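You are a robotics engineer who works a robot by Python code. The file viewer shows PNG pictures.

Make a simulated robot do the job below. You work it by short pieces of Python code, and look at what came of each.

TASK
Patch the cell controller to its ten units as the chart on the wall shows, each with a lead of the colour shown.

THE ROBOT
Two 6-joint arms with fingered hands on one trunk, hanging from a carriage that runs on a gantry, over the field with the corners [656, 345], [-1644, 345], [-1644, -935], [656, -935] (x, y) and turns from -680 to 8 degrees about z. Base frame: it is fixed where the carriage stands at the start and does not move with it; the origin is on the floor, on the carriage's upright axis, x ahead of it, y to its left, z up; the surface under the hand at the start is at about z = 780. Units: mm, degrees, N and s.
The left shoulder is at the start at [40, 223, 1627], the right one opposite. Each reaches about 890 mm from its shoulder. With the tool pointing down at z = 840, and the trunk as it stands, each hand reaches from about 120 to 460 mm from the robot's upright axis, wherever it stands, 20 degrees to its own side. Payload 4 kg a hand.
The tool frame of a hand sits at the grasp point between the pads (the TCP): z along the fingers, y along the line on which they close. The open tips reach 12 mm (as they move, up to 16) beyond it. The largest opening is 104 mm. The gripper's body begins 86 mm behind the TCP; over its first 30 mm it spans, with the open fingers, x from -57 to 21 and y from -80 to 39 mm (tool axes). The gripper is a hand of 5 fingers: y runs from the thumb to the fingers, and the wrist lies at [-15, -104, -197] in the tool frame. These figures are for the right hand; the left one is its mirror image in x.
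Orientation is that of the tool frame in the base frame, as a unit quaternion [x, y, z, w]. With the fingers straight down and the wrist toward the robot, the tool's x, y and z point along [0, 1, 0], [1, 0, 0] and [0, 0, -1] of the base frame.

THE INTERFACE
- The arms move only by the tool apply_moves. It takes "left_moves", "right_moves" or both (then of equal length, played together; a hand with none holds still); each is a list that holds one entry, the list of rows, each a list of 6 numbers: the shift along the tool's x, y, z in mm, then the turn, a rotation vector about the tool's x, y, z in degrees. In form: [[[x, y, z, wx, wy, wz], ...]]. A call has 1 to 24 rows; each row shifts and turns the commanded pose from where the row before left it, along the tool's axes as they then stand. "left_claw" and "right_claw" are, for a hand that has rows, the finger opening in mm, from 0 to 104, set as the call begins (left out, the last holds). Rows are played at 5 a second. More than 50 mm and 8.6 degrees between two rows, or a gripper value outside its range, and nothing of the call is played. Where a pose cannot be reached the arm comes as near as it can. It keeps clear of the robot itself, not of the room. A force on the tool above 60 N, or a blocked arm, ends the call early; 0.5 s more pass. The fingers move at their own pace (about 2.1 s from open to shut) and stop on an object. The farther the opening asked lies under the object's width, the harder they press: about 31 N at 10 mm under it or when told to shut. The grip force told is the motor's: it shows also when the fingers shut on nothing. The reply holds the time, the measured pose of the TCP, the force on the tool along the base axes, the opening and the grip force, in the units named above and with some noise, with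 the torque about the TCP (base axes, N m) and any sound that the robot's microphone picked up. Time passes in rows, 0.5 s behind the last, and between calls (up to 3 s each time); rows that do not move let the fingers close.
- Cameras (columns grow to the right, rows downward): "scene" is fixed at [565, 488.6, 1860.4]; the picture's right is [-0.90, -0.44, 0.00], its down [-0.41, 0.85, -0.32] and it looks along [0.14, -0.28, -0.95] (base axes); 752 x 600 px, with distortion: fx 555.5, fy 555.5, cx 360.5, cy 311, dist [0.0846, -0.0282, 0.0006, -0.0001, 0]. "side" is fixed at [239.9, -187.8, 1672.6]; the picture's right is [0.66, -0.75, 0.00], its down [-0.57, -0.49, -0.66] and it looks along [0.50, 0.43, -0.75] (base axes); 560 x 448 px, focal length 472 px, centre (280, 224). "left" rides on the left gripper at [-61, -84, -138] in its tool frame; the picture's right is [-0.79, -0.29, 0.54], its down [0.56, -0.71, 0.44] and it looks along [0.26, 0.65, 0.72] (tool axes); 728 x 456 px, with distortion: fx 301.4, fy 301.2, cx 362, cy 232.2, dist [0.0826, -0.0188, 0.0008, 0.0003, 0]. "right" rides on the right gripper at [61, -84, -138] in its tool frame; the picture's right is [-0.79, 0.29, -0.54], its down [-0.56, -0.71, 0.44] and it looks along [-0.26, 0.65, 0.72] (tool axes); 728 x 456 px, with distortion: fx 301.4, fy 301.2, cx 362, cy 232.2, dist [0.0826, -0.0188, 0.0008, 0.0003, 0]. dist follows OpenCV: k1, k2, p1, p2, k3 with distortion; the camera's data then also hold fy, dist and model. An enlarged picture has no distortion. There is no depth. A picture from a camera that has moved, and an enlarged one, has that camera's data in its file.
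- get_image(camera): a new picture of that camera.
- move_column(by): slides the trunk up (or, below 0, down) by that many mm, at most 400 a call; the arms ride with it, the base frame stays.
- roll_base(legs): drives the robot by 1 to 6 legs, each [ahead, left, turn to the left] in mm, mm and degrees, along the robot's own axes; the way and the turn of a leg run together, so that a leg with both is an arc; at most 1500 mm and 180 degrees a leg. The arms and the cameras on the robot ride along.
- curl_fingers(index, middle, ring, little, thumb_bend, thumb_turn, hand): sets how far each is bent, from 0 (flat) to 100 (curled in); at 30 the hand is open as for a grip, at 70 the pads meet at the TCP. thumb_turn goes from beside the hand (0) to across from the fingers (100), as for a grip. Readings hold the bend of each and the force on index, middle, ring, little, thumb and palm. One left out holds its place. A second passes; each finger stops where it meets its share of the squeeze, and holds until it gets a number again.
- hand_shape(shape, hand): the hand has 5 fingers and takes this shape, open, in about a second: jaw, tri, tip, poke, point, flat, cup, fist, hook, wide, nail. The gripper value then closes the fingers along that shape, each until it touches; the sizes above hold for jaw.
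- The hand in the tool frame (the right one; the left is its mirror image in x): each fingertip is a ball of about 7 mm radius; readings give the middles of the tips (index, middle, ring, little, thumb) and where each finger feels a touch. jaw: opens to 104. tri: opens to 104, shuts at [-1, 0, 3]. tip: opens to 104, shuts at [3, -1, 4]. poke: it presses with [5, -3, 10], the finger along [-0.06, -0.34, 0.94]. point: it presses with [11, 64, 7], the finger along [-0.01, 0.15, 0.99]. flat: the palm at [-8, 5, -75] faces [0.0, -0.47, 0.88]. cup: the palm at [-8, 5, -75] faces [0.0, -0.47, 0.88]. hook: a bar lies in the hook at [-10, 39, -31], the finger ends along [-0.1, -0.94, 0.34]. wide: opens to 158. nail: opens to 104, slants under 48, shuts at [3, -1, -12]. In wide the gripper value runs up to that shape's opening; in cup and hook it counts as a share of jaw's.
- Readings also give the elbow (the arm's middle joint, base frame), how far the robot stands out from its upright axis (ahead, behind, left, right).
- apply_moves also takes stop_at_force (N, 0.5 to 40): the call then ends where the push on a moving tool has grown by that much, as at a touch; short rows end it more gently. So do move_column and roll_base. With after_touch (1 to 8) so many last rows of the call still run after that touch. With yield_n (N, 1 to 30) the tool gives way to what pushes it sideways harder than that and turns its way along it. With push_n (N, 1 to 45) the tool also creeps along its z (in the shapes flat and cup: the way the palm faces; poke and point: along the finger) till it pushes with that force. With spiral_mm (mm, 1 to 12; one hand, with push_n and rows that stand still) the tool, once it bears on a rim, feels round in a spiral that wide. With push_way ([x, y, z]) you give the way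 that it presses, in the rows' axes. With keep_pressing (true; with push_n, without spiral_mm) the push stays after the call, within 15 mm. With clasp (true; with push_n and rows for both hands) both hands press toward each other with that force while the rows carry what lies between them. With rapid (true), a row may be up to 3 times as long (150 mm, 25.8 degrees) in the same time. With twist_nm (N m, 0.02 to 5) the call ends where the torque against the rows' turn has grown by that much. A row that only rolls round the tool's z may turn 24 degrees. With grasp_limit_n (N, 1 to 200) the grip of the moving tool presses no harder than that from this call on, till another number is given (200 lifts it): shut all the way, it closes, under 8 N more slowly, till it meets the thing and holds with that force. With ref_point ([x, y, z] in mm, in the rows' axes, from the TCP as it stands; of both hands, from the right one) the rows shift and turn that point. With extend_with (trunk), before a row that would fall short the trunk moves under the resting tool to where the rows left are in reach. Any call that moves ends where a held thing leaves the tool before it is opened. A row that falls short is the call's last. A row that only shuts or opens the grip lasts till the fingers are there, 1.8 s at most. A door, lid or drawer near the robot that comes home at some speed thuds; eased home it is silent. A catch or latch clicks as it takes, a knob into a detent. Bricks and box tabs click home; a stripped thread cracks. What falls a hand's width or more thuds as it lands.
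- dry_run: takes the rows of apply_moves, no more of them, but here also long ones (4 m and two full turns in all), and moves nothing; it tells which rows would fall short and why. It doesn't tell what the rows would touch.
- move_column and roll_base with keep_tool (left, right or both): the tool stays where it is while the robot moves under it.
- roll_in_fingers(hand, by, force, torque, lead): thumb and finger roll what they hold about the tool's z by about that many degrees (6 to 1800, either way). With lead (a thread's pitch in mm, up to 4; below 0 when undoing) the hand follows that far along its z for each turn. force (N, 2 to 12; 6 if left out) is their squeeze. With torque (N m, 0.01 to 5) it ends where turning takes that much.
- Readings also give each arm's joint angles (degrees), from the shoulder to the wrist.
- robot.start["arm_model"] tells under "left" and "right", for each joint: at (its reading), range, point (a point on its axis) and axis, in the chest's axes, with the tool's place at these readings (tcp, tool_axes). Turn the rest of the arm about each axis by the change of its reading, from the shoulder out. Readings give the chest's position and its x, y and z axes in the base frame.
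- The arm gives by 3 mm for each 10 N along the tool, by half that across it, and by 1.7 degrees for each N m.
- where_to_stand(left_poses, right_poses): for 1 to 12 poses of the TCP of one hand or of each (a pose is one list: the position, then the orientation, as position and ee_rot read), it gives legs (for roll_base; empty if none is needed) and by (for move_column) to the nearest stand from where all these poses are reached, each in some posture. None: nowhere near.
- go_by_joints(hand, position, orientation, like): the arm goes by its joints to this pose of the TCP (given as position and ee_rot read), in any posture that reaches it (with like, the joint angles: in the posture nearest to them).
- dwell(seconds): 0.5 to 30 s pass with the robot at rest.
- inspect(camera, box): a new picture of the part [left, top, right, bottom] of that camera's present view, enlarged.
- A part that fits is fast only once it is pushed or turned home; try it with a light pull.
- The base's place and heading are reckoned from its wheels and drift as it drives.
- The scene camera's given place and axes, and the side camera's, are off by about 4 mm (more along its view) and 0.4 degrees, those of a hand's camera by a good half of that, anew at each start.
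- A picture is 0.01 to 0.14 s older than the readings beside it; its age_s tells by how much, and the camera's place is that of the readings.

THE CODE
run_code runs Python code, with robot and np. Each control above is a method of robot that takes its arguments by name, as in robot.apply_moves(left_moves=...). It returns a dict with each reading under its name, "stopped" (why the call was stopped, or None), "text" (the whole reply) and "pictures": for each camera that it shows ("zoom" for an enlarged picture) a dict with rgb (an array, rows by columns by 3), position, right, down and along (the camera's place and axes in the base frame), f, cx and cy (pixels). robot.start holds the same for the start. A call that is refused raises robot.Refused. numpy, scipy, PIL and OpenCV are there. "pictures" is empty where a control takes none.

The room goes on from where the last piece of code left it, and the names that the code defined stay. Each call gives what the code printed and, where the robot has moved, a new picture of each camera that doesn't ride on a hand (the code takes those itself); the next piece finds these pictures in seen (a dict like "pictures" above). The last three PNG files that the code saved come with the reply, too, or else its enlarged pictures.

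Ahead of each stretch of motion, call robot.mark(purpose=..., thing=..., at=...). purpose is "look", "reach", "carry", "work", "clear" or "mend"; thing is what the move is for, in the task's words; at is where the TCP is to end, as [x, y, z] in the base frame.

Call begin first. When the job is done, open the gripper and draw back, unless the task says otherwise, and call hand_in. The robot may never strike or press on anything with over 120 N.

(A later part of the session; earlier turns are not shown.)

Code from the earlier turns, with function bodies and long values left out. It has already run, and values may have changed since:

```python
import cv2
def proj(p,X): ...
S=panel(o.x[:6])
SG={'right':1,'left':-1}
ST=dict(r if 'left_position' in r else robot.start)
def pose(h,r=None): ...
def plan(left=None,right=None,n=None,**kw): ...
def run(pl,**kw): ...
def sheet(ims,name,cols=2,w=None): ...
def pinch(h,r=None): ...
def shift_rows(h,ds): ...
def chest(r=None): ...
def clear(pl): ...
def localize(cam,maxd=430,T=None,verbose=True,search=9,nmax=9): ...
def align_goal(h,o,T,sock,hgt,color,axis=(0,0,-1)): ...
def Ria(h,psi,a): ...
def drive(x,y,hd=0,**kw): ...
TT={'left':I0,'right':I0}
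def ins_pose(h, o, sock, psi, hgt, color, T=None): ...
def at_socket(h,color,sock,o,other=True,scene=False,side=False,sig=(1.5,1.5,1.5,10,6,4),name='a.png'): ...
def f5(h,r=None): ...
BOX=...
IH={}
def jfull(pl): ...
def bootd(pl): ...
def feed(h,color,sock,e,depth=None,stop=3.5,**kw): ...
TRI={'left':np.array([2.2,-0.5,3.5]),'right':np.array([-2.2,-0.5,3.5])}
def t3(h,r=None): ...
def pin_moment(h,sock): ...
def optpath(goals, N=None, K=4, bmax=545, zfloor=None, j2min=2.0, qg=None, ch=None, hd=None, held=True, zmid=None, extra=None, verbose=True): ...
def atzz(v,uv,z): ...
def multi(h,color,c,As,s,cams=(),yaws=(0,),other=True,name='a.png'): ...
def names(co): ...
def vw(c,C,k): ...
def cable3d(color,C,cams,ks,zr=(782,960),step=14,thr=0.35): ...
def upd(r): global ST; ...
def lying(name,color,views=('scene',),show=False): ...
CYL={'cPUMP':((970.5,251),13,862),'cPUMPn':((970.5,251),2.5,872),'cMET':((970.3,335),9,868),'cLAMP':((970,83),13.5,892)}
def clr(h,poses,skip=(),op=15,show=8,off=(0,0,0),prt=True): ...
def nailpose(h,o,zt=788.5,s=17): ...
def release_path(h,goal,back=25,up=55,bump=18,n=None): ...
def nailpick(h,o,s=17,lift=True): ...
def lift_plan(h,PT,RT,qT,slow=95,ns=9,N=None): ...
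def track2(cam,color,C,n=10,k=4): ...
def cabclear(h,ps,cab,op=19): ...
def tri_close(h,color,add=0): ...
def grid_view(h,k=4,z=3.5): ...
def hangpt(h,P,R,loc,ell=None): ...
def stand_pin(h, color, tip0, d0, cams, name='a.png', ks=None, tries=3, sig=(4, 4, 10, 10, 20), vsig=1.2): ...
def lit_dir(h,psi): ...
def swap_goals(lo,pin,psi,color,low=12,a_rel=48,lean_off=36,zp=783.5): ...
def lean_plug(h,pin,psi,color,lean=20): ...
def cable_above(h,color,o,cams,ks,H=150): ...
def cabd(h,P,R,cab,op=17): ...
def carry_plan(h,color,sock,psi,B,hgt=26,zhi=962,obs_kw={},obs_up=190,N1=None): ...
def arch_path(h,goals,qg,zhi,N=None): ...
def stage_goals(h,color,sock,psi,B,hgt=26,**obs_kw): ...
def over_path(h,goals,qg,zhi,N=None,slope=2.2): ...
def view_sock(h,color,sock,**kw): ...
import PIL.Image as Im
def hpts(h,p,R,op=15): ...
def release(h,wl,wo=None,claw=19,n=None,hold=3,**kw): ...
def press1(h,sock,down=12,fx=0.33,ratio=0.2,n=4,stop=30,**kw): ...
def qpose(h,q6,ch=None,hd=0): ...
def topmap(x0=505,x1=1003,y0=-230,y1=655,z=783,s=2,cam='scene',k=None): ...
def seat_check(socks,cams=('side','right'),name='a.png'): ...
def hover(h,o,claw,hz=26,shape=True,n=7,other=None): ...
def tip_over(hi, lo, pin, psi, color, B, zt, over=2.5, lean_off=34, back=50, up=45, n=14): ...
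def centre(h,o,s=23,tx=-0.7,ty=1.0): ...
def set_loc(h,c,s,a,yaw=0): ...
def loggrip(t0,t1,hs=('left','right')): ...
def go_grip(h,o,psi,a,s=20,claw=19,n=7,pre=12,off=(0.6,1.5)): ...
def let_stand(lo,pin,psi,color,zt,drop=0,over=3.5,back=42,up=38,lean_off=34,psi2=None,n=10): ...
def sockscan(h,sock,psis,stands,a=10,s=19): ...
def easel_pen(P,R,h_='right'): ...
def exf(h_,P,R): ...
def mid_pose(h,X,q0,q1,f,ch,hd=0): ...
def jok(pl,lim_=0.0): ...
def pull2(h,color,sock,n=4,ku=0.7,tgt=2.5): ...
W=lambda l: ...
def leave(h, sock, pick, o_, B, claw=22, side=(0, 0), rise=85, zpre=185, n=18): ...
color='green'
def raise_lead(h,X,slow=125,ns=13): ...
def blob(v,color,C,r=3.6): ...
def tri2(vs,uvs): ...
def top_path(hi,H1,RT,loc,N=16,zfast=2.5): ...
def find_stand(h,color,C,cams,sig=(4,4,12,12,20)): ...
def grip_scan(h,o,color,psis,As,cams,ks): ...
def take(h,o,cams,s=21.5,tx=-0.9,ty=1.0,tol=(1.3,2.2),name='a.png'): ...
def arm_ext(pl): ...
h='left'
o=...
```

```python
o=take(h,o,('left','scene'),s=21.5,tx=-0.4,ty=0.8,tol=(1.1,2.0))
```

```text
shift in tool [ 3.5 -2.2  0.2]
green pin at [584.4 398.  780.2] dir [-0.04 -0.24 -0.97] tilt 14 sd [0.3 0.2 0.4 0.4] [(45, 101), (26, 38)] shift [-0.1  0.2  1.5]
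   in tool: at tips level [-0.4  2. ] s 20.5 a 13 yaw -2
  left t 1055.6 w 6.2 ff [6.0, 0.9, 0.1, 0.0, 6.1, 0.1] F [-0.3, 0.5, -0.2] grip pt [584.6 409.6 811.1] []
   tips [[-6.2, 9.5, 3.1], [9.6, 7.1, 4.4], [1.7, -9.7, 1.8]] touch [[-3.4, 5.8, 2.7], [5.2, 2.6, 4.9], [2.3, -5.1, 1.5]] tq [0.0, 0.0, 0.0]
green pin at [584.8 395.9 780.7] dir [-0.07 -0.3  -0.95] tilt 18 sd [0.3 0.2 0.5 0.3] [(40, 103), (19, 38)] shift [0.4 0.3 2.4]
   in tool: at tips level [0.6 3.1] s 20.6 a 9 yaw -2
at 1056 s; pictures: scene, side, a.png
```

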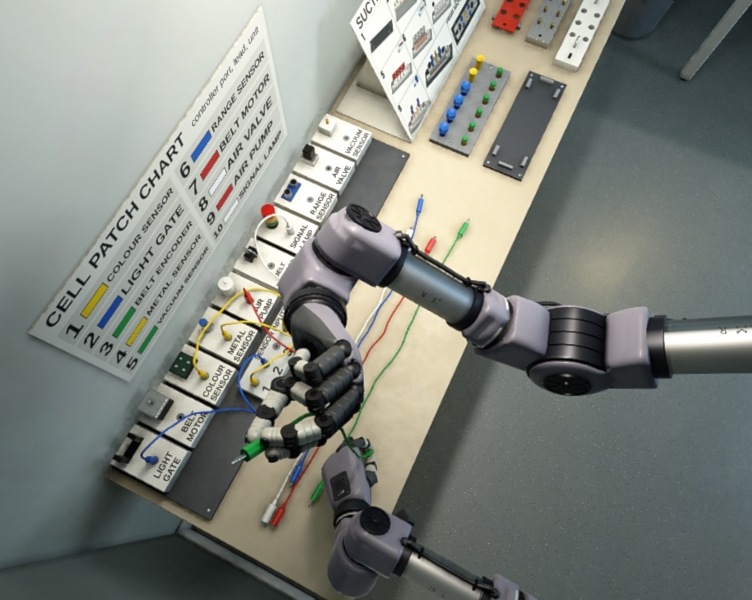

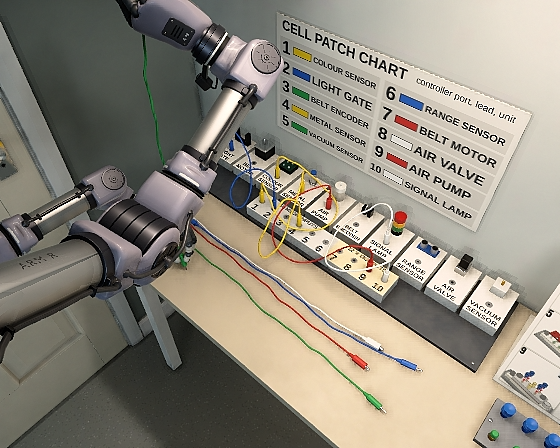

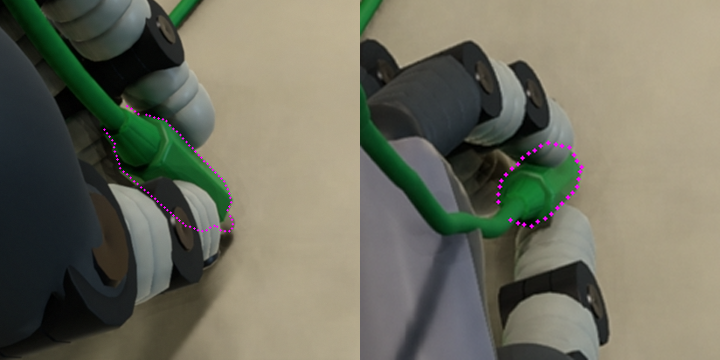

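```python
set_loc('left',(0.3,1.2),20.5,10); HOLD={'left','right'}
def boxes_view(C,keys,cams=('side','scene'),k=(9,11)):
    ims=[]
    for c,kk in zip(cams,k):
        v=vw(c,np.array(C,float),6); im=cv2.resize(v['rgb'],None,fx=2,fy=2,interpolation=cv2.INTER_CUBIC)
        for key in keys:
            a,b=np.array(BOX[key][0],float),np.array(BOX[key][1],float); a[2]=822; cs=np.array([[x,y,z] for x in (a[0],b[0]) for y in (a[1],b[1]) for z in (a[2],b[2])]); uv=proj(v,cs)*2+0.5
            for i in range(8):
                for j in range(i):
                    if bin(i^j).count('1')==1: cv2.line(im,tuple(uv[i].astype(int)),tuple(uv[j].astype(int)),(255,0,255),1)
        u=(proj(v,np.array(C,float))*2).astype(int); ims.append(np.ascontiguousarray(im[u[1]-220:u[1]+220,u[0]-230:u[0]+230]))
    return ims
ims=boxes_view([960,167,840],['dENC','dENC2'])+boxes_view([960,-1,840],['dRANGE'])+boxes_view([960,-85,840],['dVAL'])+boxes_view([960,-169,840],['dVAC'])
sheet(ims,'c.png',4)
```

```text
at 1060 s; pictures: c.png
```

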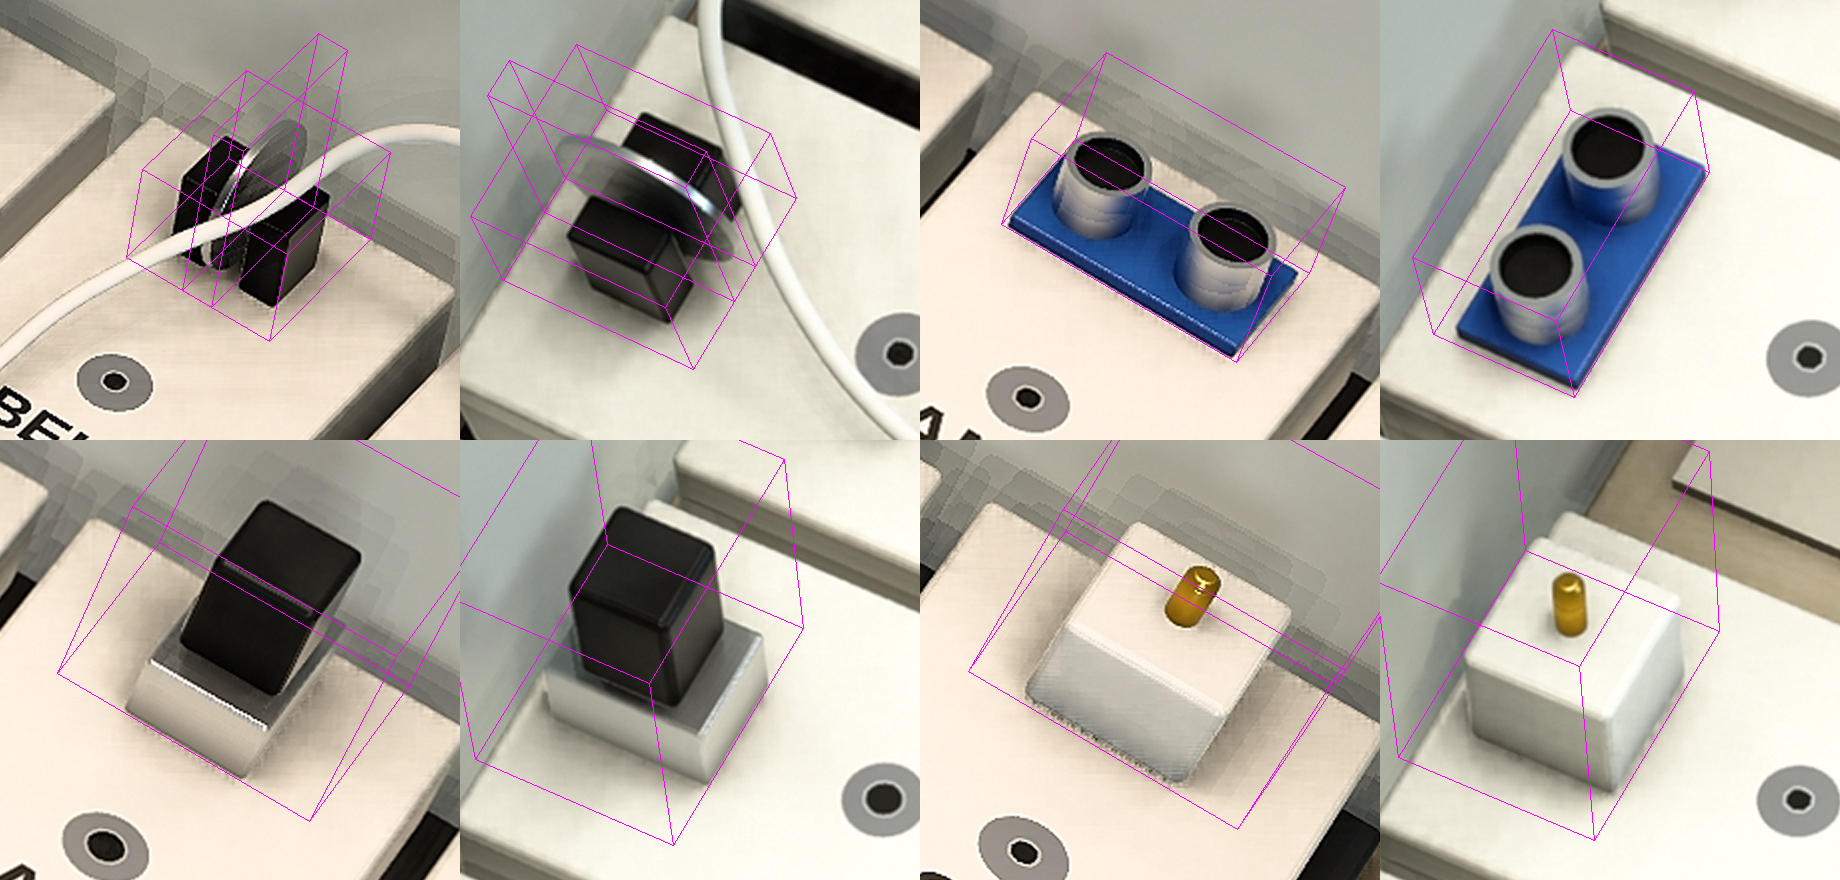

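```python
def tilev(C,cam):
    v=vw(cam,np.array(C,float),6); u=(proj(v,np.array(C,float))*2).astype(int); return v,lambda x,y:(np.array([x+u[0]-230,y+u[1]-220],float)-0.5)/2
def base(vt,x,y): return atzz(vt[0],vt[1](x,y),822).round(1)
def height(vt,xy,x,y):
    zs=np.arange(822,900,0.5); d=[np.linalg.norm(proj(vt[0],np.r_[xy[:2],z])-vt[1](x,y)) for z in zs]; return zs[np.argmin(d)]
def two(a,b,pa,pb): X,r_=tri2([a[0],b[0]],[a[1](*pa),b[1](*pb)]); return X.round(1),round(r_,1)
s,c=tilev([960,167,840],'side'),tilev([960,167,840],'scene')
b1=base(s,272,307); print('ENC',b1,base(s,240,288),height(s,b1,292,236)); b2=base(c,208,323); print(b2,height(c,b2,190,275))
for z in (838,842,846): print(' disc ends',atzz(c[0],c[1](275,250),z).round(0),atzz(c[0],c[1](96,145),z).round(0), 'side back',atzz(s[0],s[1](303,128),z+8).round(0))
s,c=tilev([960,-1,840],'side'),tilev([960,-1,840],'scene'); print('RANGE',base(s,90,222),base(s,316,355),two(s,c,(188,162),(157,260)),two(s,c,(314,234),(227,147)))
s,c=tilev([960,-85,840],'side'),tilev([960,-85,840],'scene'); b1=base(s,127,272); print('VALVE',b1,base(s,243,338),height(s,b1,152,220),two(s,c,(215,117),(208,188)),two(s,c,(312,170),(254,108)))
s,c=tilev([960,-169,840],'side'),tilev([960,-169,840],'scene'); b1=base(s,107,253); print('VAC',b1,base(s,260,347),height(s,b1,146,188),two(s,c,(285,135),(188,138)))
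Im.fromarray(np.hstack(boxes_view([960,503,840],['dMOT'],cams=('side','scene')))).save('c.png')
```

```text
ENC [961.2 154.8 822. ] [961.2 162.6 822. ] 843.5
[961.1 179.5 822. ] 841.5
 disc ends [952. 168. 838.] [988. 164. 838.] side back [986. 168. 846.]
 disc ends [950. 169. 842.] [986. 166. 842.] side back [982. 166. 850.]
 disc ends [949. 170. 846.] [985. 167. 846.] side back [979. 165. 854.]
RANGE [957.7  23.1 822. ] [957.6 -25.  822. ] (array([967.2,  11.9, 840.7]), np.float64(1.0)) (array([967.9, -14. , 839.3]), np.float64(0.2))
VALVE [952.5 -73.8 822. ] [952.9 -96.6 822. ] 838.0 (array([957.1, -75.2, 865.1]), np.float64(0.5)) (array([957.9, -93.4, 864.6]), np.float64(0.9))
VAC [ 954.5 -154.9  822. ] [ 953.6 -183.7  822. ] 842.5 (array([ 967.3, -169. ,  858.5]), np.float64(0.8))
at 1064 s; pictures: c.png
```

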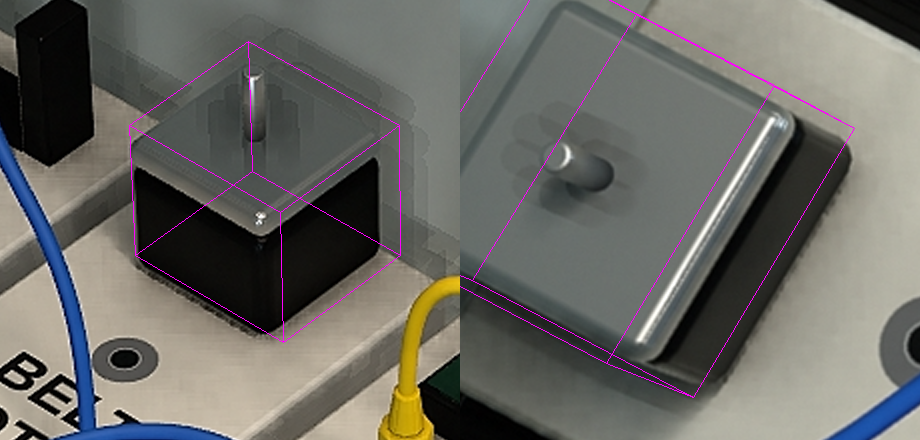

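```python
for k in ('dENC','dENC2','dRANGE','dVAL','dVAC','dMOT'): BOX.pop(k)
BOX.update({'dENC':([961,154,780],[980,180,843]),'disc1':([951,165,780],[987,169,845]),'disc2':([955,165,780],[983,169,852]),'disc3':([962,165,780],[976,169,858]),
 'dRANGE':([957,-25,780],[978,23,826]),'dVAL':([952.5,-97,780],[985,-73.5,838]),'coil':([957,-95,780],[979,-75,865]),'dVAC':([954,-184,780],[983,-154,843]),'dMOT':([950,483,780],[989,523,856])})
CYL.update({'cR1':((967.5,12),8,841),'cR2':((967.5,-14),8,841),'cVAC':((968,-169),3,859),'cMOT':((969.5,503),3,877)})
def psiscan(h,sock,psis=range(40,160,10),a=10,s=19):
    out=''
    for psi in psis:
        R=Ria(h,psi,a); P=S[sock]+[0,0,s]-R@TRI[h]; c=min(clr(h,[(P+[0,0,dz],R) for dz in (0,10,25)],op=op,prt=False,skip=(sock,'units','ctrl')) for op in (10,12)); out+=' %d:%s/%s %.0f'%(psi,c[1],c[2],c[0])
    print(h,sock,out)
for sk in ('BELT ENCODER','RANGE SENSOR','AIR VALVE','VACUUM SENSOR'): psiscan('right',sk)
psiscan('left','BELT MOTOR'); psiscan('left','p3')
```

```text
right BELT ENCODER  40:disc2/iDIP 7 50:disc2/iDIP 4 60:disc2/iDIP 2 70:disc2/iDIP 2 80:disc2/iDIP 3 90:disc2/mDIP -0 100:disc2/mDIP -6 110:disc2/mDIP -8 120:disc2/mDIP -3 130:disc2/mDIP 2 140:disc3/rPIP 3 150:disc3/rPIP 3
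right RANGE SENSOR  40:cR2/iDIP 14 50:cR2/iDIP 13 60:cR2/mDIP 12 70:cR2/mDIP 8 80:cR2/mDIP 5 90:cR2/mDIP 4 100:cR2/mDIP 5 110:cR1/mDIP 6 120:cR1/mDIP 4 130:cR1/mDIP 5 140:cR1/mDIP 6 150:wall/lMCP 8
right AIR VALVE  40:coil/iDIP 6 50:coil/iDIP 4 60:coil/iDIP 4 70:coil/iDIP 3 80:coil/mDIP -0 90:coil/mDIP -4 100:coil/mDIP -5 110:coil/mDIP -5 120:coil/mDIP -5 130:coil/rPIP -4 140:coil/rPIP -4 150:easel/wrist -6
right VACUUM SENSOR  40:easel/lMCP 7 50:easel/lMCP 2 60:easel/lMCP -1 70:easel/lMCP -3 80:easel/lMCP -2 90:easel/wrist -18 100:easel/wrist -36 110:easel/wrist -42 120:easel/wrist -42 130:easel/wrist -42 140:easel/wrist -42 150:easel/wrist -42
left BELT MOTOR  40:dMOT/iDIP -2 50:dMOT/iDIP -4 60:dMOT/iDIP -5 70:dMOT/mDIP -7 80:dMOT/mDIP -8 90:dMOT/mDIP -8 100:dMOT/mDIP -8 110:cMOT/mPIP -9 120:dMOT/mDIP -8 130:dMOT/mDIP -8 140:dMOT/mDIP -8 150:dMOT/mDIP -5
left p3  40:p2/rPIP -2 50:p2/rPIP -8 60:p2/rPIP -6 70:p2/rPIP 1 80:p2/rDIP 4 90:p2/rDIP 1 100:p2/rDIP -0 110:p2/rDIP 2 120:p2/rDIP 7 130:p4/iDIP 9 140:p4/iDIP 6 150:p4/iDIP 5
at 1064 s; pictures: none, as the robot has not moved
```

```python
def carry1(h,sock,psi,B,zl=955,obs={},f=0.45):
    # h holds the plug that stands on the table, the other hand is at the top
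    oh='right' if h=='left' else 'left'; G,QG,chB=stage_goals(h,color,sock,psi,B,hgt=30,**obs); ch,hd=chest(); dB=chB-ch
    P0_=pinch(h); q0=np.array(ST[h+'_joint angles']); X=P0_*0.6+(G[h][0]-dB)*0.4; X[2]=zl; X[1]=ch[1]-SG[h]*max(-SG[h]*(X[1]-ch[1]),95)
    g1,q1=mid_pose(h,X,q0,QG[h],0.5,ch); Xo=np.array([ch[0]+485,X[1]-SG[oh]*170,1255.]); g2,q2=mid_pose(oh,Xo,np.array(ST[oh+'_joint angles']),QG[oh],f,ch)
    def exf(h_,P,R): return np.array([max(min(zl-5,810+np.linalg.norm((P-P0_)[:2])*3)-P[2],0)/3]) if h_==h else np.zeros(1)
    pl=optpath({h:g1,oh:g2},qg={h:q1,oh:q2},zmid={h:700,oh:1240},extra=exf,K=5); jfull(pl); clear(pl); mx=bootd(pl); print('  after drive',(g1[0]+dB).round(0),(g2[0]+dB).round(0))
    robot.mark(purpose='carry',thing='%s plug to %s'%(color,sock),at=[float(v) for v in G[h][0]])
    if jok(pl) and mx<553:
        r=run(pl); f5('left'); f5('right')
        if not r['stopped']: r=drive(*B); f5('left'); f5('right')
    return G,QG
sock='p3'; h='left'; B=(218,205)
G,QG=carry1('left',sock,128,B,obs=dict(zmin=955))
TT['left']=localize('left',T=TT['left']) or TT['left']
C=S['p3']+[0,0,40]
for col in ('red','yellow','blue'):
    Y,vs=cable3d(col,C,('scene','side','left'),(6,6,2),zr=(822,930),step=20,thr=0.9)
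    Y=Y[np.linalg.norm(Y[:,:2]-S['p3'][:2],axis=1)<60] if len(Y) else Y; print(col,Y[np.argsort(Y[:,0])].round(0).astype(int).tolist() if len(Y) else None)
sheet([v['rgb'] for v in vs],'c.png',3) if False else sheet([vs[0]['rgb'],vs[1]['rgb']],'c.png',2)
```

```text
left p3 [826. 306. 887.] [ 31  -7  64  25 -68 -37] e0 j9 seated [ 33  -6  52  28 -59 -41] e0 j10
observer right [  3.  -9.  99.  38. -35. -42.] pinch [800.  95. 955.] cam [ 640.   81. 1016.] wrist [ 669.   10. 1029.] uv [ 58. 240.] dist 344 pin dir [ 0.66 -0.15 -0.74] cost 0.9
  left 9 rows; end q [  5.  -8. 106.  33. -67. -37.] j2 margin 3.5 err 0.0 min|q6| 66 max joint step 5 row max 22 mm 4.1 deg
  right 9 rows; end q [ 10.  14. 136.  83. -65. -98.] j2 margin 5.2 err 0.0 min|q6| 65 max joint step 12 row max 33 mm 7.0 deg
  left lowest 816 lowest over panel 9999 max x 684 y 389..617
  right lowest 1180 lowest over panel 9999 max x 744 y 28..477
  hands apart 255; pinch distance max 557
  boot to boot [531, 492, 457, 424, 393, 367, 348, 344, 347]
  after drive [741. 300. 955.] [ 703.  130. 1255.]
  left t 1066.7 w 6.0 ff [6.0, 1.0, 0.0, 0.0, 6.1, 0.0] F [0.8, 0.1, 0.4] grip pt [641.7 443.  952.1] []
  right t 1066.7 w 5.6 ff [3.2, 2.8, 0.0, 0.1, 4.8, 0.1] F [-0.1, -0.5, -0.6] grip pt [ 599.3  268.5 1261.5] []
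  left t 1068.4 w 6.0 ff [5.9, 0.9, 0.0, 0.0, 6.0, 0.0] F [-1.2, -0.1, -0.3] grip pt [747.5 302.6 953.2] []
  right t 1068.4 w 5.6 ff [3.1, 2.8, 0.0, 0.0, 4.7, 0.0] F [-0.8, 0.2, 0.0] grip pt [ 705.   128.8 1262.6] []
left 12 marks, residual med 0.06 max 0.20 panel-odom at pinch [0.14 0.2  0.7 ] rot [-0.04 -0.07 -0.04]
red [[823, 308, 870, 2], [831, 305, 863, 1], [851, 300, 881, 1], [863, 292, 888, 1], [868, 289, 890, 1], [873, 286, 893, 1], [878, 282, 895, 1], [882, 279, 897, 1]]
yellow [[808, 355, 905, 1], [814, 359, 894, 2], [817, 364, 895, 2], [822, 287, 856, 2], [823, 273, 913, 1], [823, 252, 827, 2], [823, 261, 837, 1], [824, 264, 859, 1], [825, 339, 829, 1], [827, 266, 874, 1], [832, 270, 870, 1], [834, 268, 823, 2], [834, 268, 841, 2], [838, 280, 823, 1], [841, 282, 837, 2], [842, 292, 881, 1], [849, 282, 833, 1], [853, 290, 865, 1], [854, 295, 886, 1], [859, 297, 890, 1], [865, 298, 892, 1], [873, 299, 886, 1], [880, 300, 883, 1], [885, 303, 887, 1], [889, 306, 891, 1]]
blue [[827, 350, 827, 1], [829, 347, 853, 2], [835, 349, 878, 2], [838, 351, 829, 2], [840, 350, 886, 1], [862, 346, 825, 1], [866, 352, 822, 1]]
at 1069 s; pictures: scene, side, c.png
```

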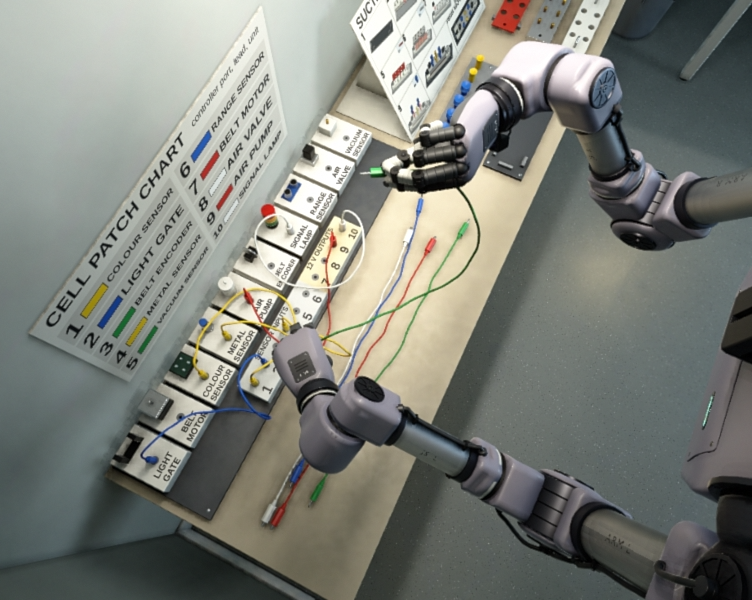

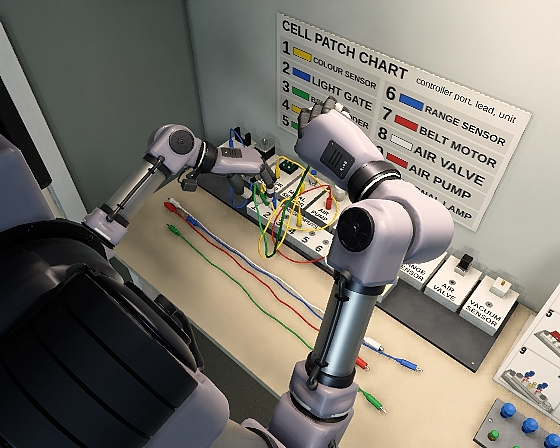

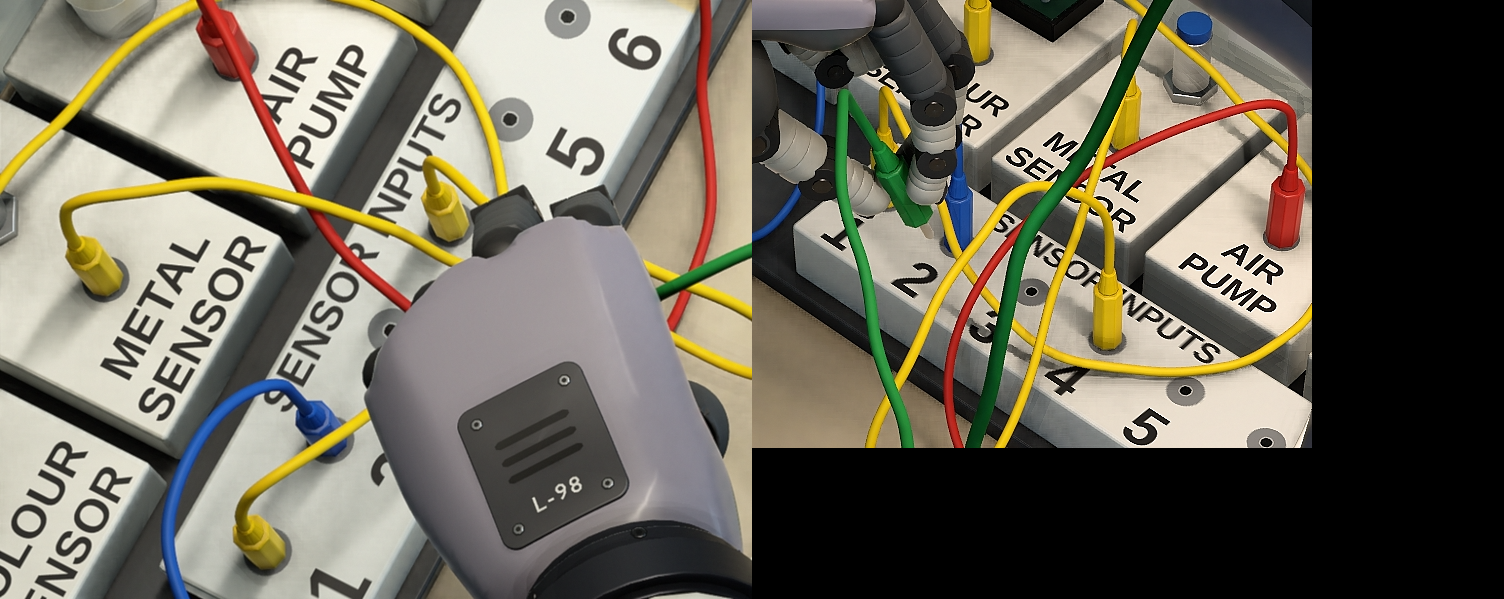

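```python
def carry2(h,sock,psi,hgt=30,off=(0,0),obs={},zhi=950,cams=('side',),As=(8,16),s=20,c=None):
    oh='right' if h=='left' else 'left'; G,QG,chB=stage_goals(h,color,sock,psi,chest()[0][:2],hgt=hgt,**obs); G[h]=(G[h][0]+np.r_[off,0],G[h][1])
    pl=over_path(h,G,QG,zhi); jfull(pl); clear(pl); clr(h,pl[h],op=11,show=12); clr(oh,pl[oh],op=11,show=35)
    mx=bootd(pl) if len(HOLD)==2 else 0
    robot.mark(purpose='carry',thing='%s plug to %s'%(color,sock),at=[float(v) for v in pl[h][-1][0]])
    if not(jok(pl) and mx<553): return
    r=run(pl); f5('left'); f5('right')
    for h_ in SG: TT[h_]=localize(h_,T=TT[h_]) or TT[h_]
    O,A=IH[h]['loc']; c=O-A[:,0]*(O[2]-3.5)/A[2,0]; o=multi(h,color,c,As,s,cams=cams,yaws=(-5,5)); o['T']=TT[h]; print('tip - socket',o['tip']-S[sock]); return o
o=carry2('left','p3',128,hgt=70,off=(0,15),obs=dict(zmin=955))
def near_cables(sock,cols,cams,ks,R_=45,thr=1.3):
    for col in cols:
        Y,vs=cable3d(col,S[sock]+[0,0,45],cams,ks,zr=(822,935),step=18,thr=thr)
        Y=Y[np.linalg.norm(Y[:,:2]-S[sock][:2],axis=1)<R_] if len(Y) else Y; print(col,(Y[np.argsort(Y[:,0])][:,:3]-np.r_[S[sock][:2],0]).round(0).astype(int).tolist() if len(Y) else None)
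    return vs
vs=near_cables('p3',('red','yellow'),('left','side','right'),(3,6,4))
sheet([v['rgb'] for v in vs],'c.png',3) if False else sheet([cv2.resize(v['rgb'],None,fx=.85,fy=.85) for v in vs],'c.png',3)
```

```text
left p3 [826. 306. 927.] [ 31  -8  70  23 -74 -33] e0 j8 seated [ 34  -6  51  28 -59 -42] e0 j11
observer right [  3.  -9.  98.  38. -35. -42.] pinch [800.  95. 955.] cam [ 641.   80. 1016.] wrist [ 669.    8. 1028.] uv [ 58. 245.] dist 345 pin dir [ 0.65 -0.14 -0.75] cost 0.9
  left 13 rows; end q [ 31.  -6.  71.  25. -75. -34.] j2 margin 4.0 err 0.0 min|q6| 68 max joint step 4 row max 9 mm 1.8 deg
  right 13 rows; end q [  3.  -9.  98.  38. -35. -42.] j2 margin 3.0 err 0.0 min|q6| 35 max joint step 7 row max 28 mm 7.4 deg
  left lowest 919 lowest over panel 919 max x 895 y 279..479
  right lowest 940 lowest over panel 940 max x 831 y -109..152
  hands apart 186; pinch distance max 344
   left clear: >12
   right clear: >35
  boot to boot [337, 319, 303, 288, 275, 264, 255, 249, 244, 242, 241, 241, 242]
  left t 1072.2 w 5.9 ff [6.0, 0.8, 0.1, 0.0, 6.0, 0.1] F [0.1, 0.3, 0.0] grip pt [832.4 325.5 925.6] []
  right t 1072.2 w 5.6 ff [2.9, 2.8, 0.0, 0.0, 4.6, 0.0] F [-0.6, 0.4, 1.0] grip pt [803.4  85.5 954.7] []
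right 16 marks, residual med 0.05 max 0.12 panel-odom at pinch [ 0.94  0.35 -0.09] rot [ 0.03  0.06 -0.07]
left 6 marks, residual med 0.03 max 0.05 panel-odom at pinch [ 0.82 -0.32  2.04] rot [ 0.03 -0.12 -0.07]
left x [-1.81 -0.17 -0.1  -2.65 -6.91 -5.55 -0.1   0.18  0.39] sd [0.58 0.31 0.08 0.72 0.23 0.07 0.42 0.45 0.54] [(44, 119), (96, 229), (35, 55)] 
   tip [832.99 322.9  896.2 ] dir [-0.01 -0.   -1.  ] tilt 0.8 in tool: O [ 3.41  0.34 21.4 ] d [ 0.16 -0.04  0.99]
   a=9 yaw -3 tips behind front [20.  16.1 19.3] tips off axis [ 6.6 -8.8 -0.3]
tip - socket [ 0.47 13.57 74.22]
red [[-33, -1, 852], [-30, 0, 856], [-19, -1, 862], [-16, -1, 864], [-12, -1, 866], [-9, -2, 868], [-5, -3, 870], [-1, -3, 872], [3, -4, 874], [16, -8, 879], [19, -10, 881], [28, -16, 888], [32, -19, 890], [36, -21, 891]]
yellow [[-40, -2, 878], [-32, 4, 855], [-31, -28, 841], [-31, -29, 927], [-30, -14, 840], [-30, -19, 838], [-29, -24, 837], [-29, -31, 846], [-29, -33, 853], [-27, 23, 874], [-26, 20, 864], [-26, -28, 841], [-25, 27, 878], [-25, 15, 852], [-25, 10, 842], [-24, 37, 890], [-24, 34, 885], [-24, 30, 880], [-22, -26, 844], [-19, -25, 848], [-16, -23, 853], [-13, -37, 910], [-9, -35, 908], [-2, -39, 888], [-1, -39, 841], [-1, -40, 878], [0, -40, 869], [0, -40, 858], [2, -42, 844], [5, -20, 871], [5, -30, 833], [8, -19, 875], [12, -18, 877], [12, -31, 832], [14, -29, 840], [14, -16, 881], [18, -16, 884], [21, -14, 886], [24, -14, 891]]
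at 1072 s; pictures: scene, side, a.png, c.png
```

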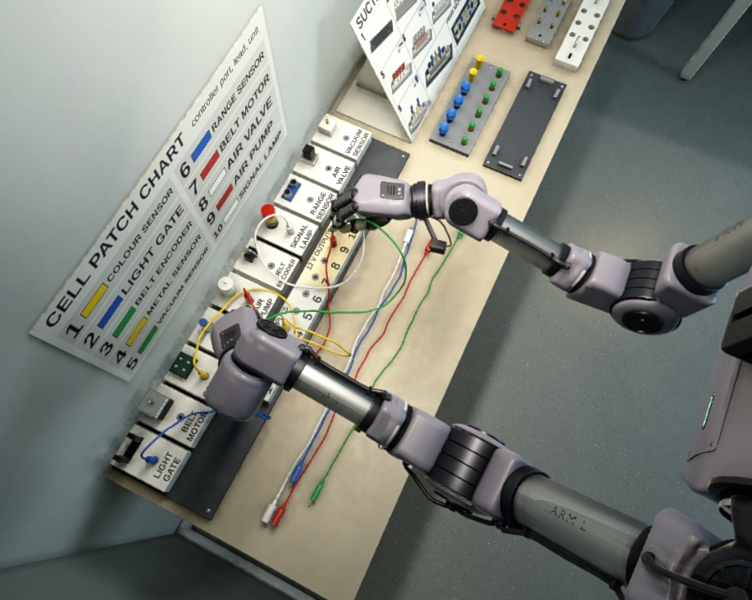

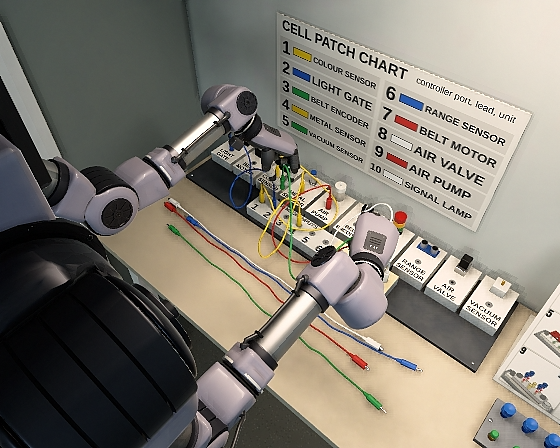

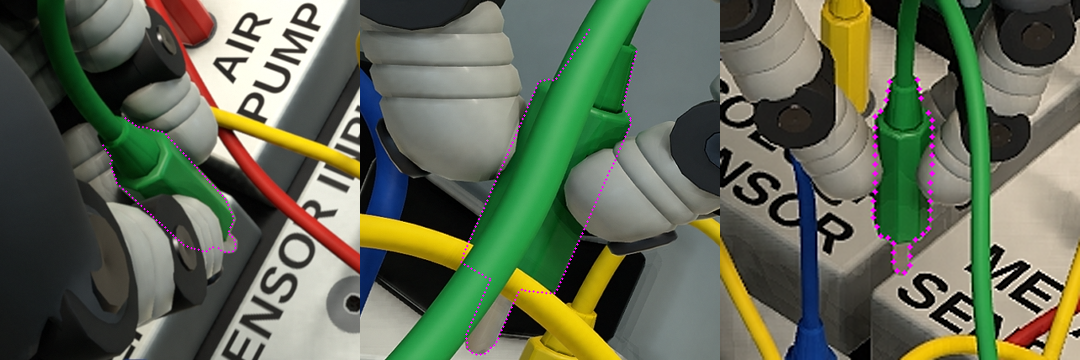

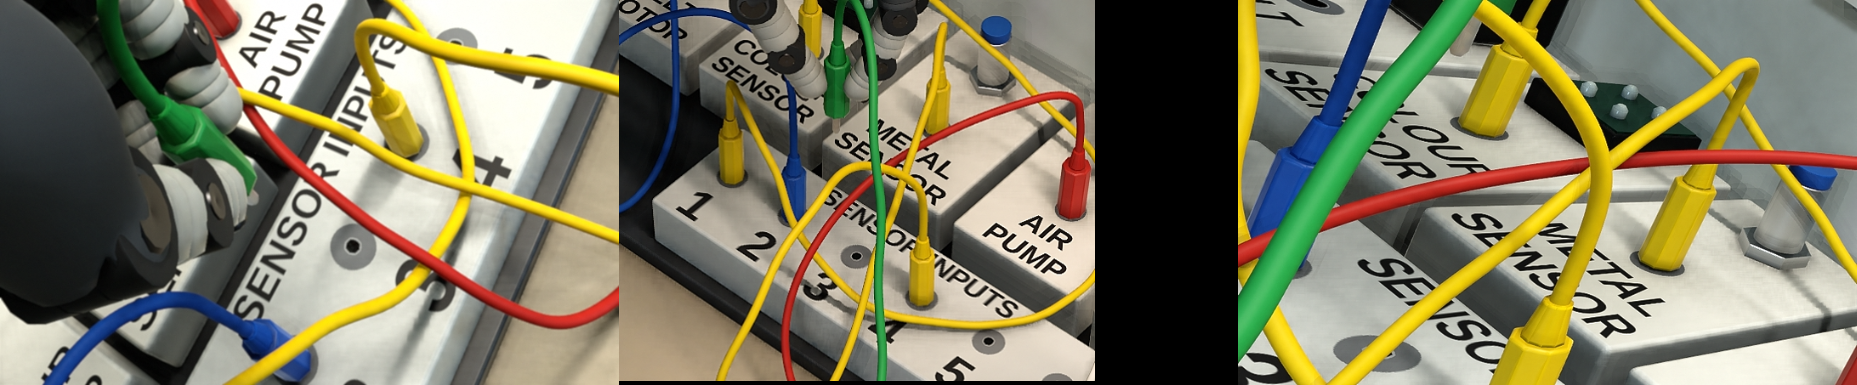

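```python
def descend(h,sock,offs,hgt=5,psi=None,n=None,**kw):
    o=IH[h]; P_,R_=align_goal(h,o,o['T'],sock,hgt,color) if psi is None else ins_pose(h,o,sock,psi,hgt,color)
    wps=[(P_+[x,y,z-hgt],R_) for x,y,z in offs]+[(P_,R_)]; pl=plan(**{h:wps},n=n or 9); jfull(pl); clr(h,pl[h],op=10,show=8)
    if not jok(pl): return
    r=run(pl); f5(h); print('   tracking',(pinch(h)-P_).round(1))
    IH[h]=at_socket(h,color,sock,o,sig=(1,1,1,5,3,2),**kw); return IH[h]['tip']-S[sock]
e=descend(h,sock,[(0,19,50),(0,19,23),(0,7,12)],n=10,side=True)
```

```text
left 10 rows; end q [ 31.  -7.  58.  26. -62. -39.] j2 margin 9.2 err 0.0 min|q6| 62 max joint step 2 row max 10 mm 0.3 deg
   left clear: >8
  left t 1074.8 w 5.9 ff [5.9, 0.9, 0.0, 0.1, 6.1, 0.0] F [-0.2, 0.8, -0.4] grip pt [830.6 312.6 855.9] []
   tracking [-0.7  0.7 -0.9]
left 15 marks, residual med 0.06 max 0.17 panel-odom at pinch [-0.25 -1.26  1.33] rot [ 0.07 -0.01 -0.05]
right 16 marks, residual med 0.02 max 0.07 panel-odom at pinch [ 1.02  0.22 -0.22] rot [-0.    0.1  -0.04]
left x [-0.85  0.04 -0.76  2.22 -0.21 -0.2  -0.33  0.17  0.34] sd [0.47 0.34 0.12 0.76 0.21 0.09 0.4  0.45 0.47] [(46, 119), (81, 212), (23, 49)] 
   tip [830.46 309.83 826.6 ] dir [-0.01  0.   -1.  ] tilt 0.6 in tool: O [ 3.96  0.33 20.44] d [ 0.15 -0.05  0.99]
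   pinch 18.8 behind the front; axis - pinch (base) [ 3.64  2.11 -0.04]
   tip - socket [-2.06  0.51  4.62]
at 1075 s; pictures: scene, side, a.png
```

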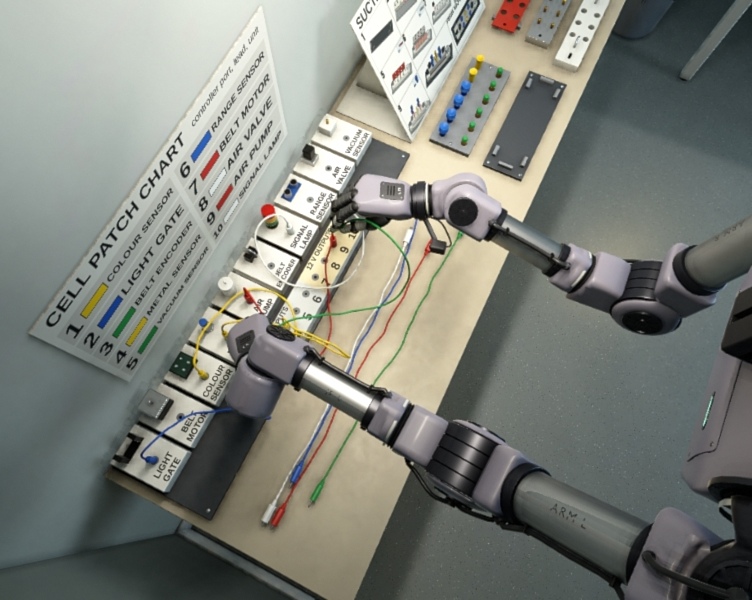

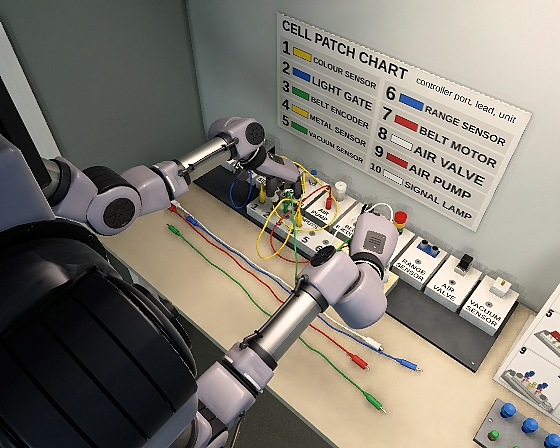

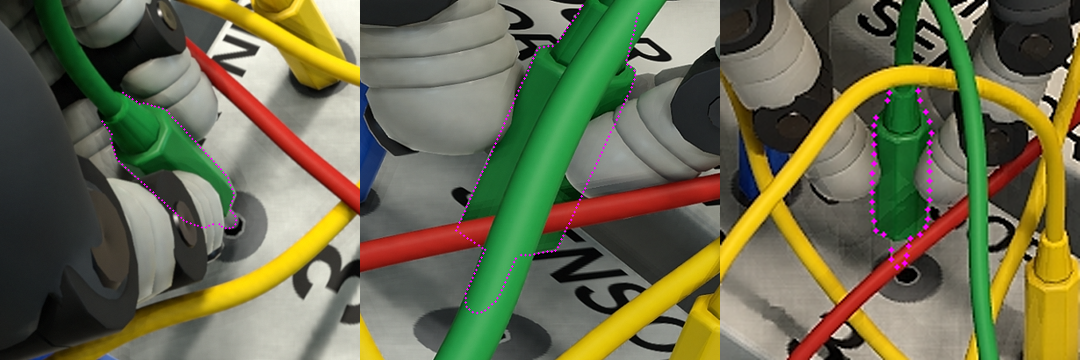

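```python
e=feed(h,color,sock,e,depth=7.5,stop=3,side=True); f5(h); t3(h)
```

```text
left t 1076.9 w 5.8 ff 6.3 6.2 F [-0.7, -0.6, 0.6] tips [[-6.2, 9.5, 3.1], [0.6, -10.2, 1.8]]  I off(up-side,axial) [2.6 1.9] T off(up-side,axial) [0.5 0.1] pinch [826.6 307.  849. ] stopped in row 6 (left hand): the force on the tool changed by as much as was asked; the commanded pose now lies on the row's line, as far along as the tool got 
   moved [ 1.7  0.4 -8.4]
left 15 marks, residual med 0.03 max 0.28 panel-odom at pinch [-0.15 -1.07  2.62] rot [ 0.08 -0.02  0.08]
right 15 marks, residual med 0.02 max 0.07 panel-odom at pinch [ 0.97  0.17 -0.25] rot [-0.    0.11 -0.05]
left x [ 1.53  0.59  0.08  0.56 -0.06  0.5   0.17  0.48  0.04] sd [0.52 0.36 0.13 0.8  0.24 0.07 0.39 0.46 0.5 ] [(44, 119), (107, 211), (24, 50)] 
   tip [833.37 310.08 817.65] dir [-0.   -0.01 -1.  ] tilt 0.4 in tool: O [ 4.1  1.  22. ] d [ 0.15 -0.04  0.99]
   pinch 20.3 behind the front; axis - pinch (base) [ 4.03  1.7  -0.03]
   tip - socket [ 0.85  0.76 -4.33]
  left t 1076.9 w 5.8 ff [6.3, 1.1, 0.0, 0.1, 6.2, 0.0] F [-0.7, -0.6, 0.6] grip pt [832.3 313.  847.5] ["stopped in row 6 (left hand): the force on the tool changed by as much as was asked; the commanded pose now lies on the row's line, as far along as the tool got"]
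   tips [[-6.2, 9.5, 3.1], [9.6, 7.1, 4.4], [0.6, -10.2, 1.8]] touch [[-3.0, 5.9, 3.2], [6.0, 2.2, 4.7], [1.1, -4.6, 1.8]] tq [-0.01, 0.0, -0.01]
at 1077 s; pictures: scene, side, a.png
```

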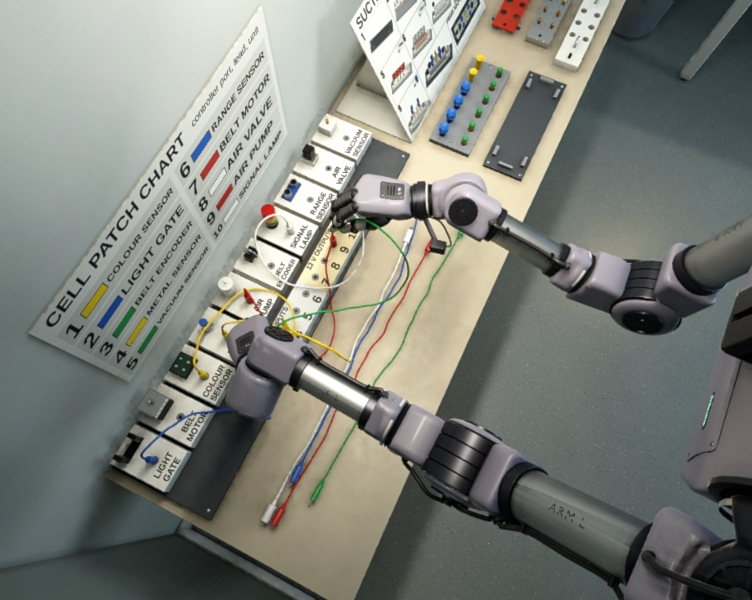

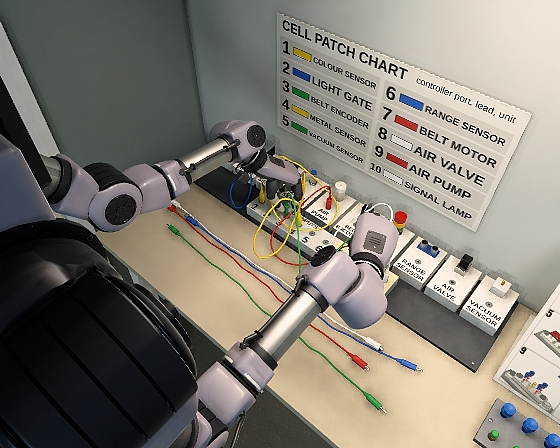

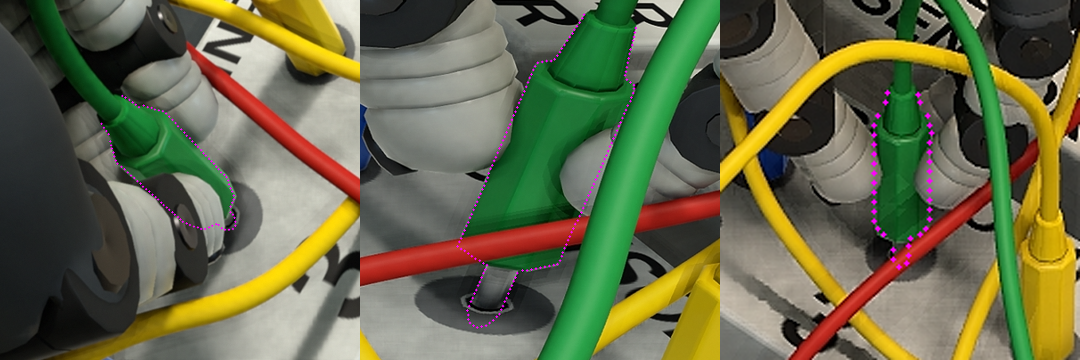

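```python
def seat_thin(h,sock,e,depth=7.8):
    robot.mark(purpose='work',thing='press %s plug home in %s'%(color,sock),at=[float(v) for v in pose(h)[0]-[0,0,10]])
    d=IH[h]['loc'][1][:,0]; dw=TT[h][0]@pose(h)[1]@d; sh=-0.6*e[:2]+dw[:2]*28; dz=max(depth+e[2],0.5)
    r=upd(robot.apply_moves(**{h+'_moves':shift_rows(h,[np.r_[sh/2,-dz/3],np.r_[sh/2,-dz/3],[0,0,-dz/3]])})); f5(h)
    r=upd(robot.apply_moves(**{h+'_moves':[[[0]*6]*2],h+'_claw':0},grasp_limit_n=12)); f5(h); t3(h); print(pin_moment(h,sock))
    return view_sock(h,color,sock,side=True)
e=seat_thin(h,sock,e)
```

```text
left t 1077.8 w 5.6 ff [6.4, 1.1, 0.0, 0.0, 6.7, 0.0] F [0.6, 0.4, 1.9] grip pt [831.6 312.1 843.4] []
  left t 1079.0 w 7.2 ff [4.0, 4.4, 0.1, 0.1, 6.6, 0.1] F [0.6, -0.1, 1.4] grip pt [831.7 312.2 843. ] []
   tips [[-6.0, 10.3, 3.1], [10.7, 5.8, 4.1], [0.7, -9.8, 2.3]] touch [[-2.7, 5.8, 2.8], [6.1, 3.0, 7.5], [1.4, -3.7, 1.2]] tq [0.01, -0.03, -0.01]
(array([12.35, -8.01]), array([0.29, 0.44, 0.  ]))
left 14 marks, residual med 0.03 max 0.23 panel-odom at pinch [ 0.06 -0.12  1.96] rot [ 0.02 -0.01  0.07]
right 15 marks, residual med 0.03 max 0.07 panel-odom at pinch [ 1.68 -0.28  0.98] rot [-0.01 -0.02 -0.03]
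left x [-2.    0.64  0.9  -6.05  3.1  -1.02  0.17  0.3   0.13] sd [0.56 0.38 0.15 1.16 0.21 0.1  0.4  0.5  0.51] [(46, 118), (73, 205), (20, 47)] 
   tip [833.6  310.61 814.63] dir [ 0.02  0.05 -1.  ] tilt 2.9 in tool: O [ 3.81  1.41 20.01] d [ 0.21 -0.06  0.98]
   pinch 18.2 behind the front; axis - pinch (base) [3.4  0.83 0.1 ]
   tip - socket [ 1.08  1.29 -7.35]
at 1079 s; pictures: scene, side, a.png
```

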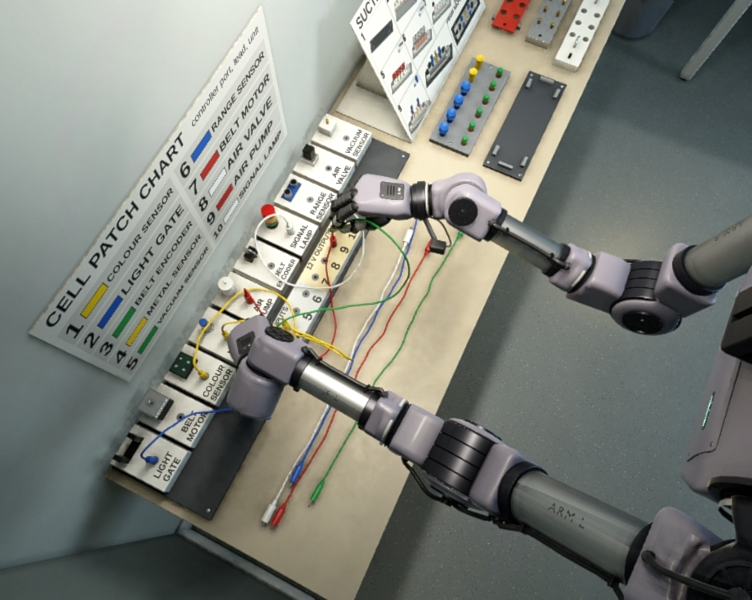

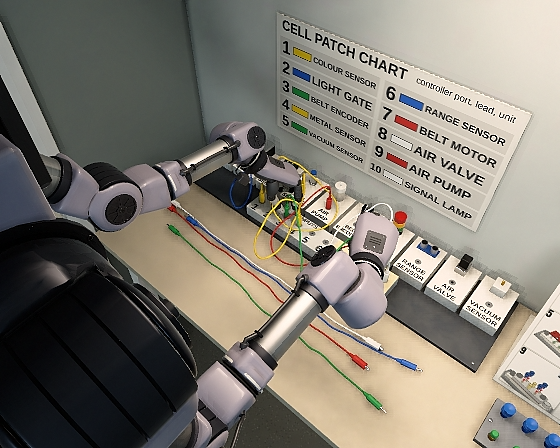

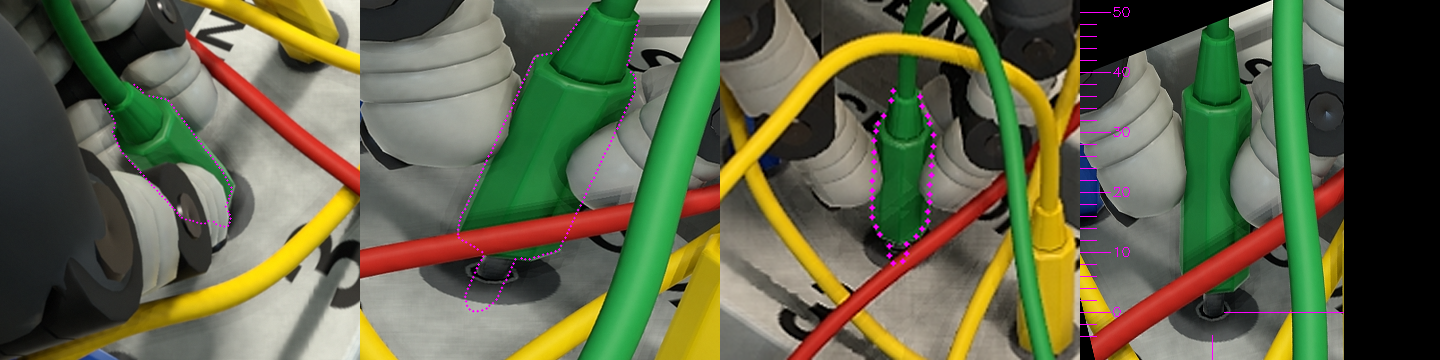

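```python
sn=press1(h,sock,12,fx=0.33,ratio=0.15,grasp_limit_n=200); print(sn)
```

```text
left t 1080.1 w 2.4 ff [18.4, 0.5, 0.1, 0.1, 33.0, 0.0] F [-4.7, 1.2, 19.7] grip pt [831.6 314.  838.5] []
   tips [[-6.2, 11.6, 4.1], [9.7, -3.8, -1.0], [0.3, -5.1, -0.3]] touch [[-4.4, 8.7, 3.0], [4.0, 8.9, -6.9], [2.3, -2.6, 1.9]] tq [-0.11, 0.0, -0.01]
   side [ 3.2 -5.8  0. ]
False
at 1080 s; pictures: scene, side
```

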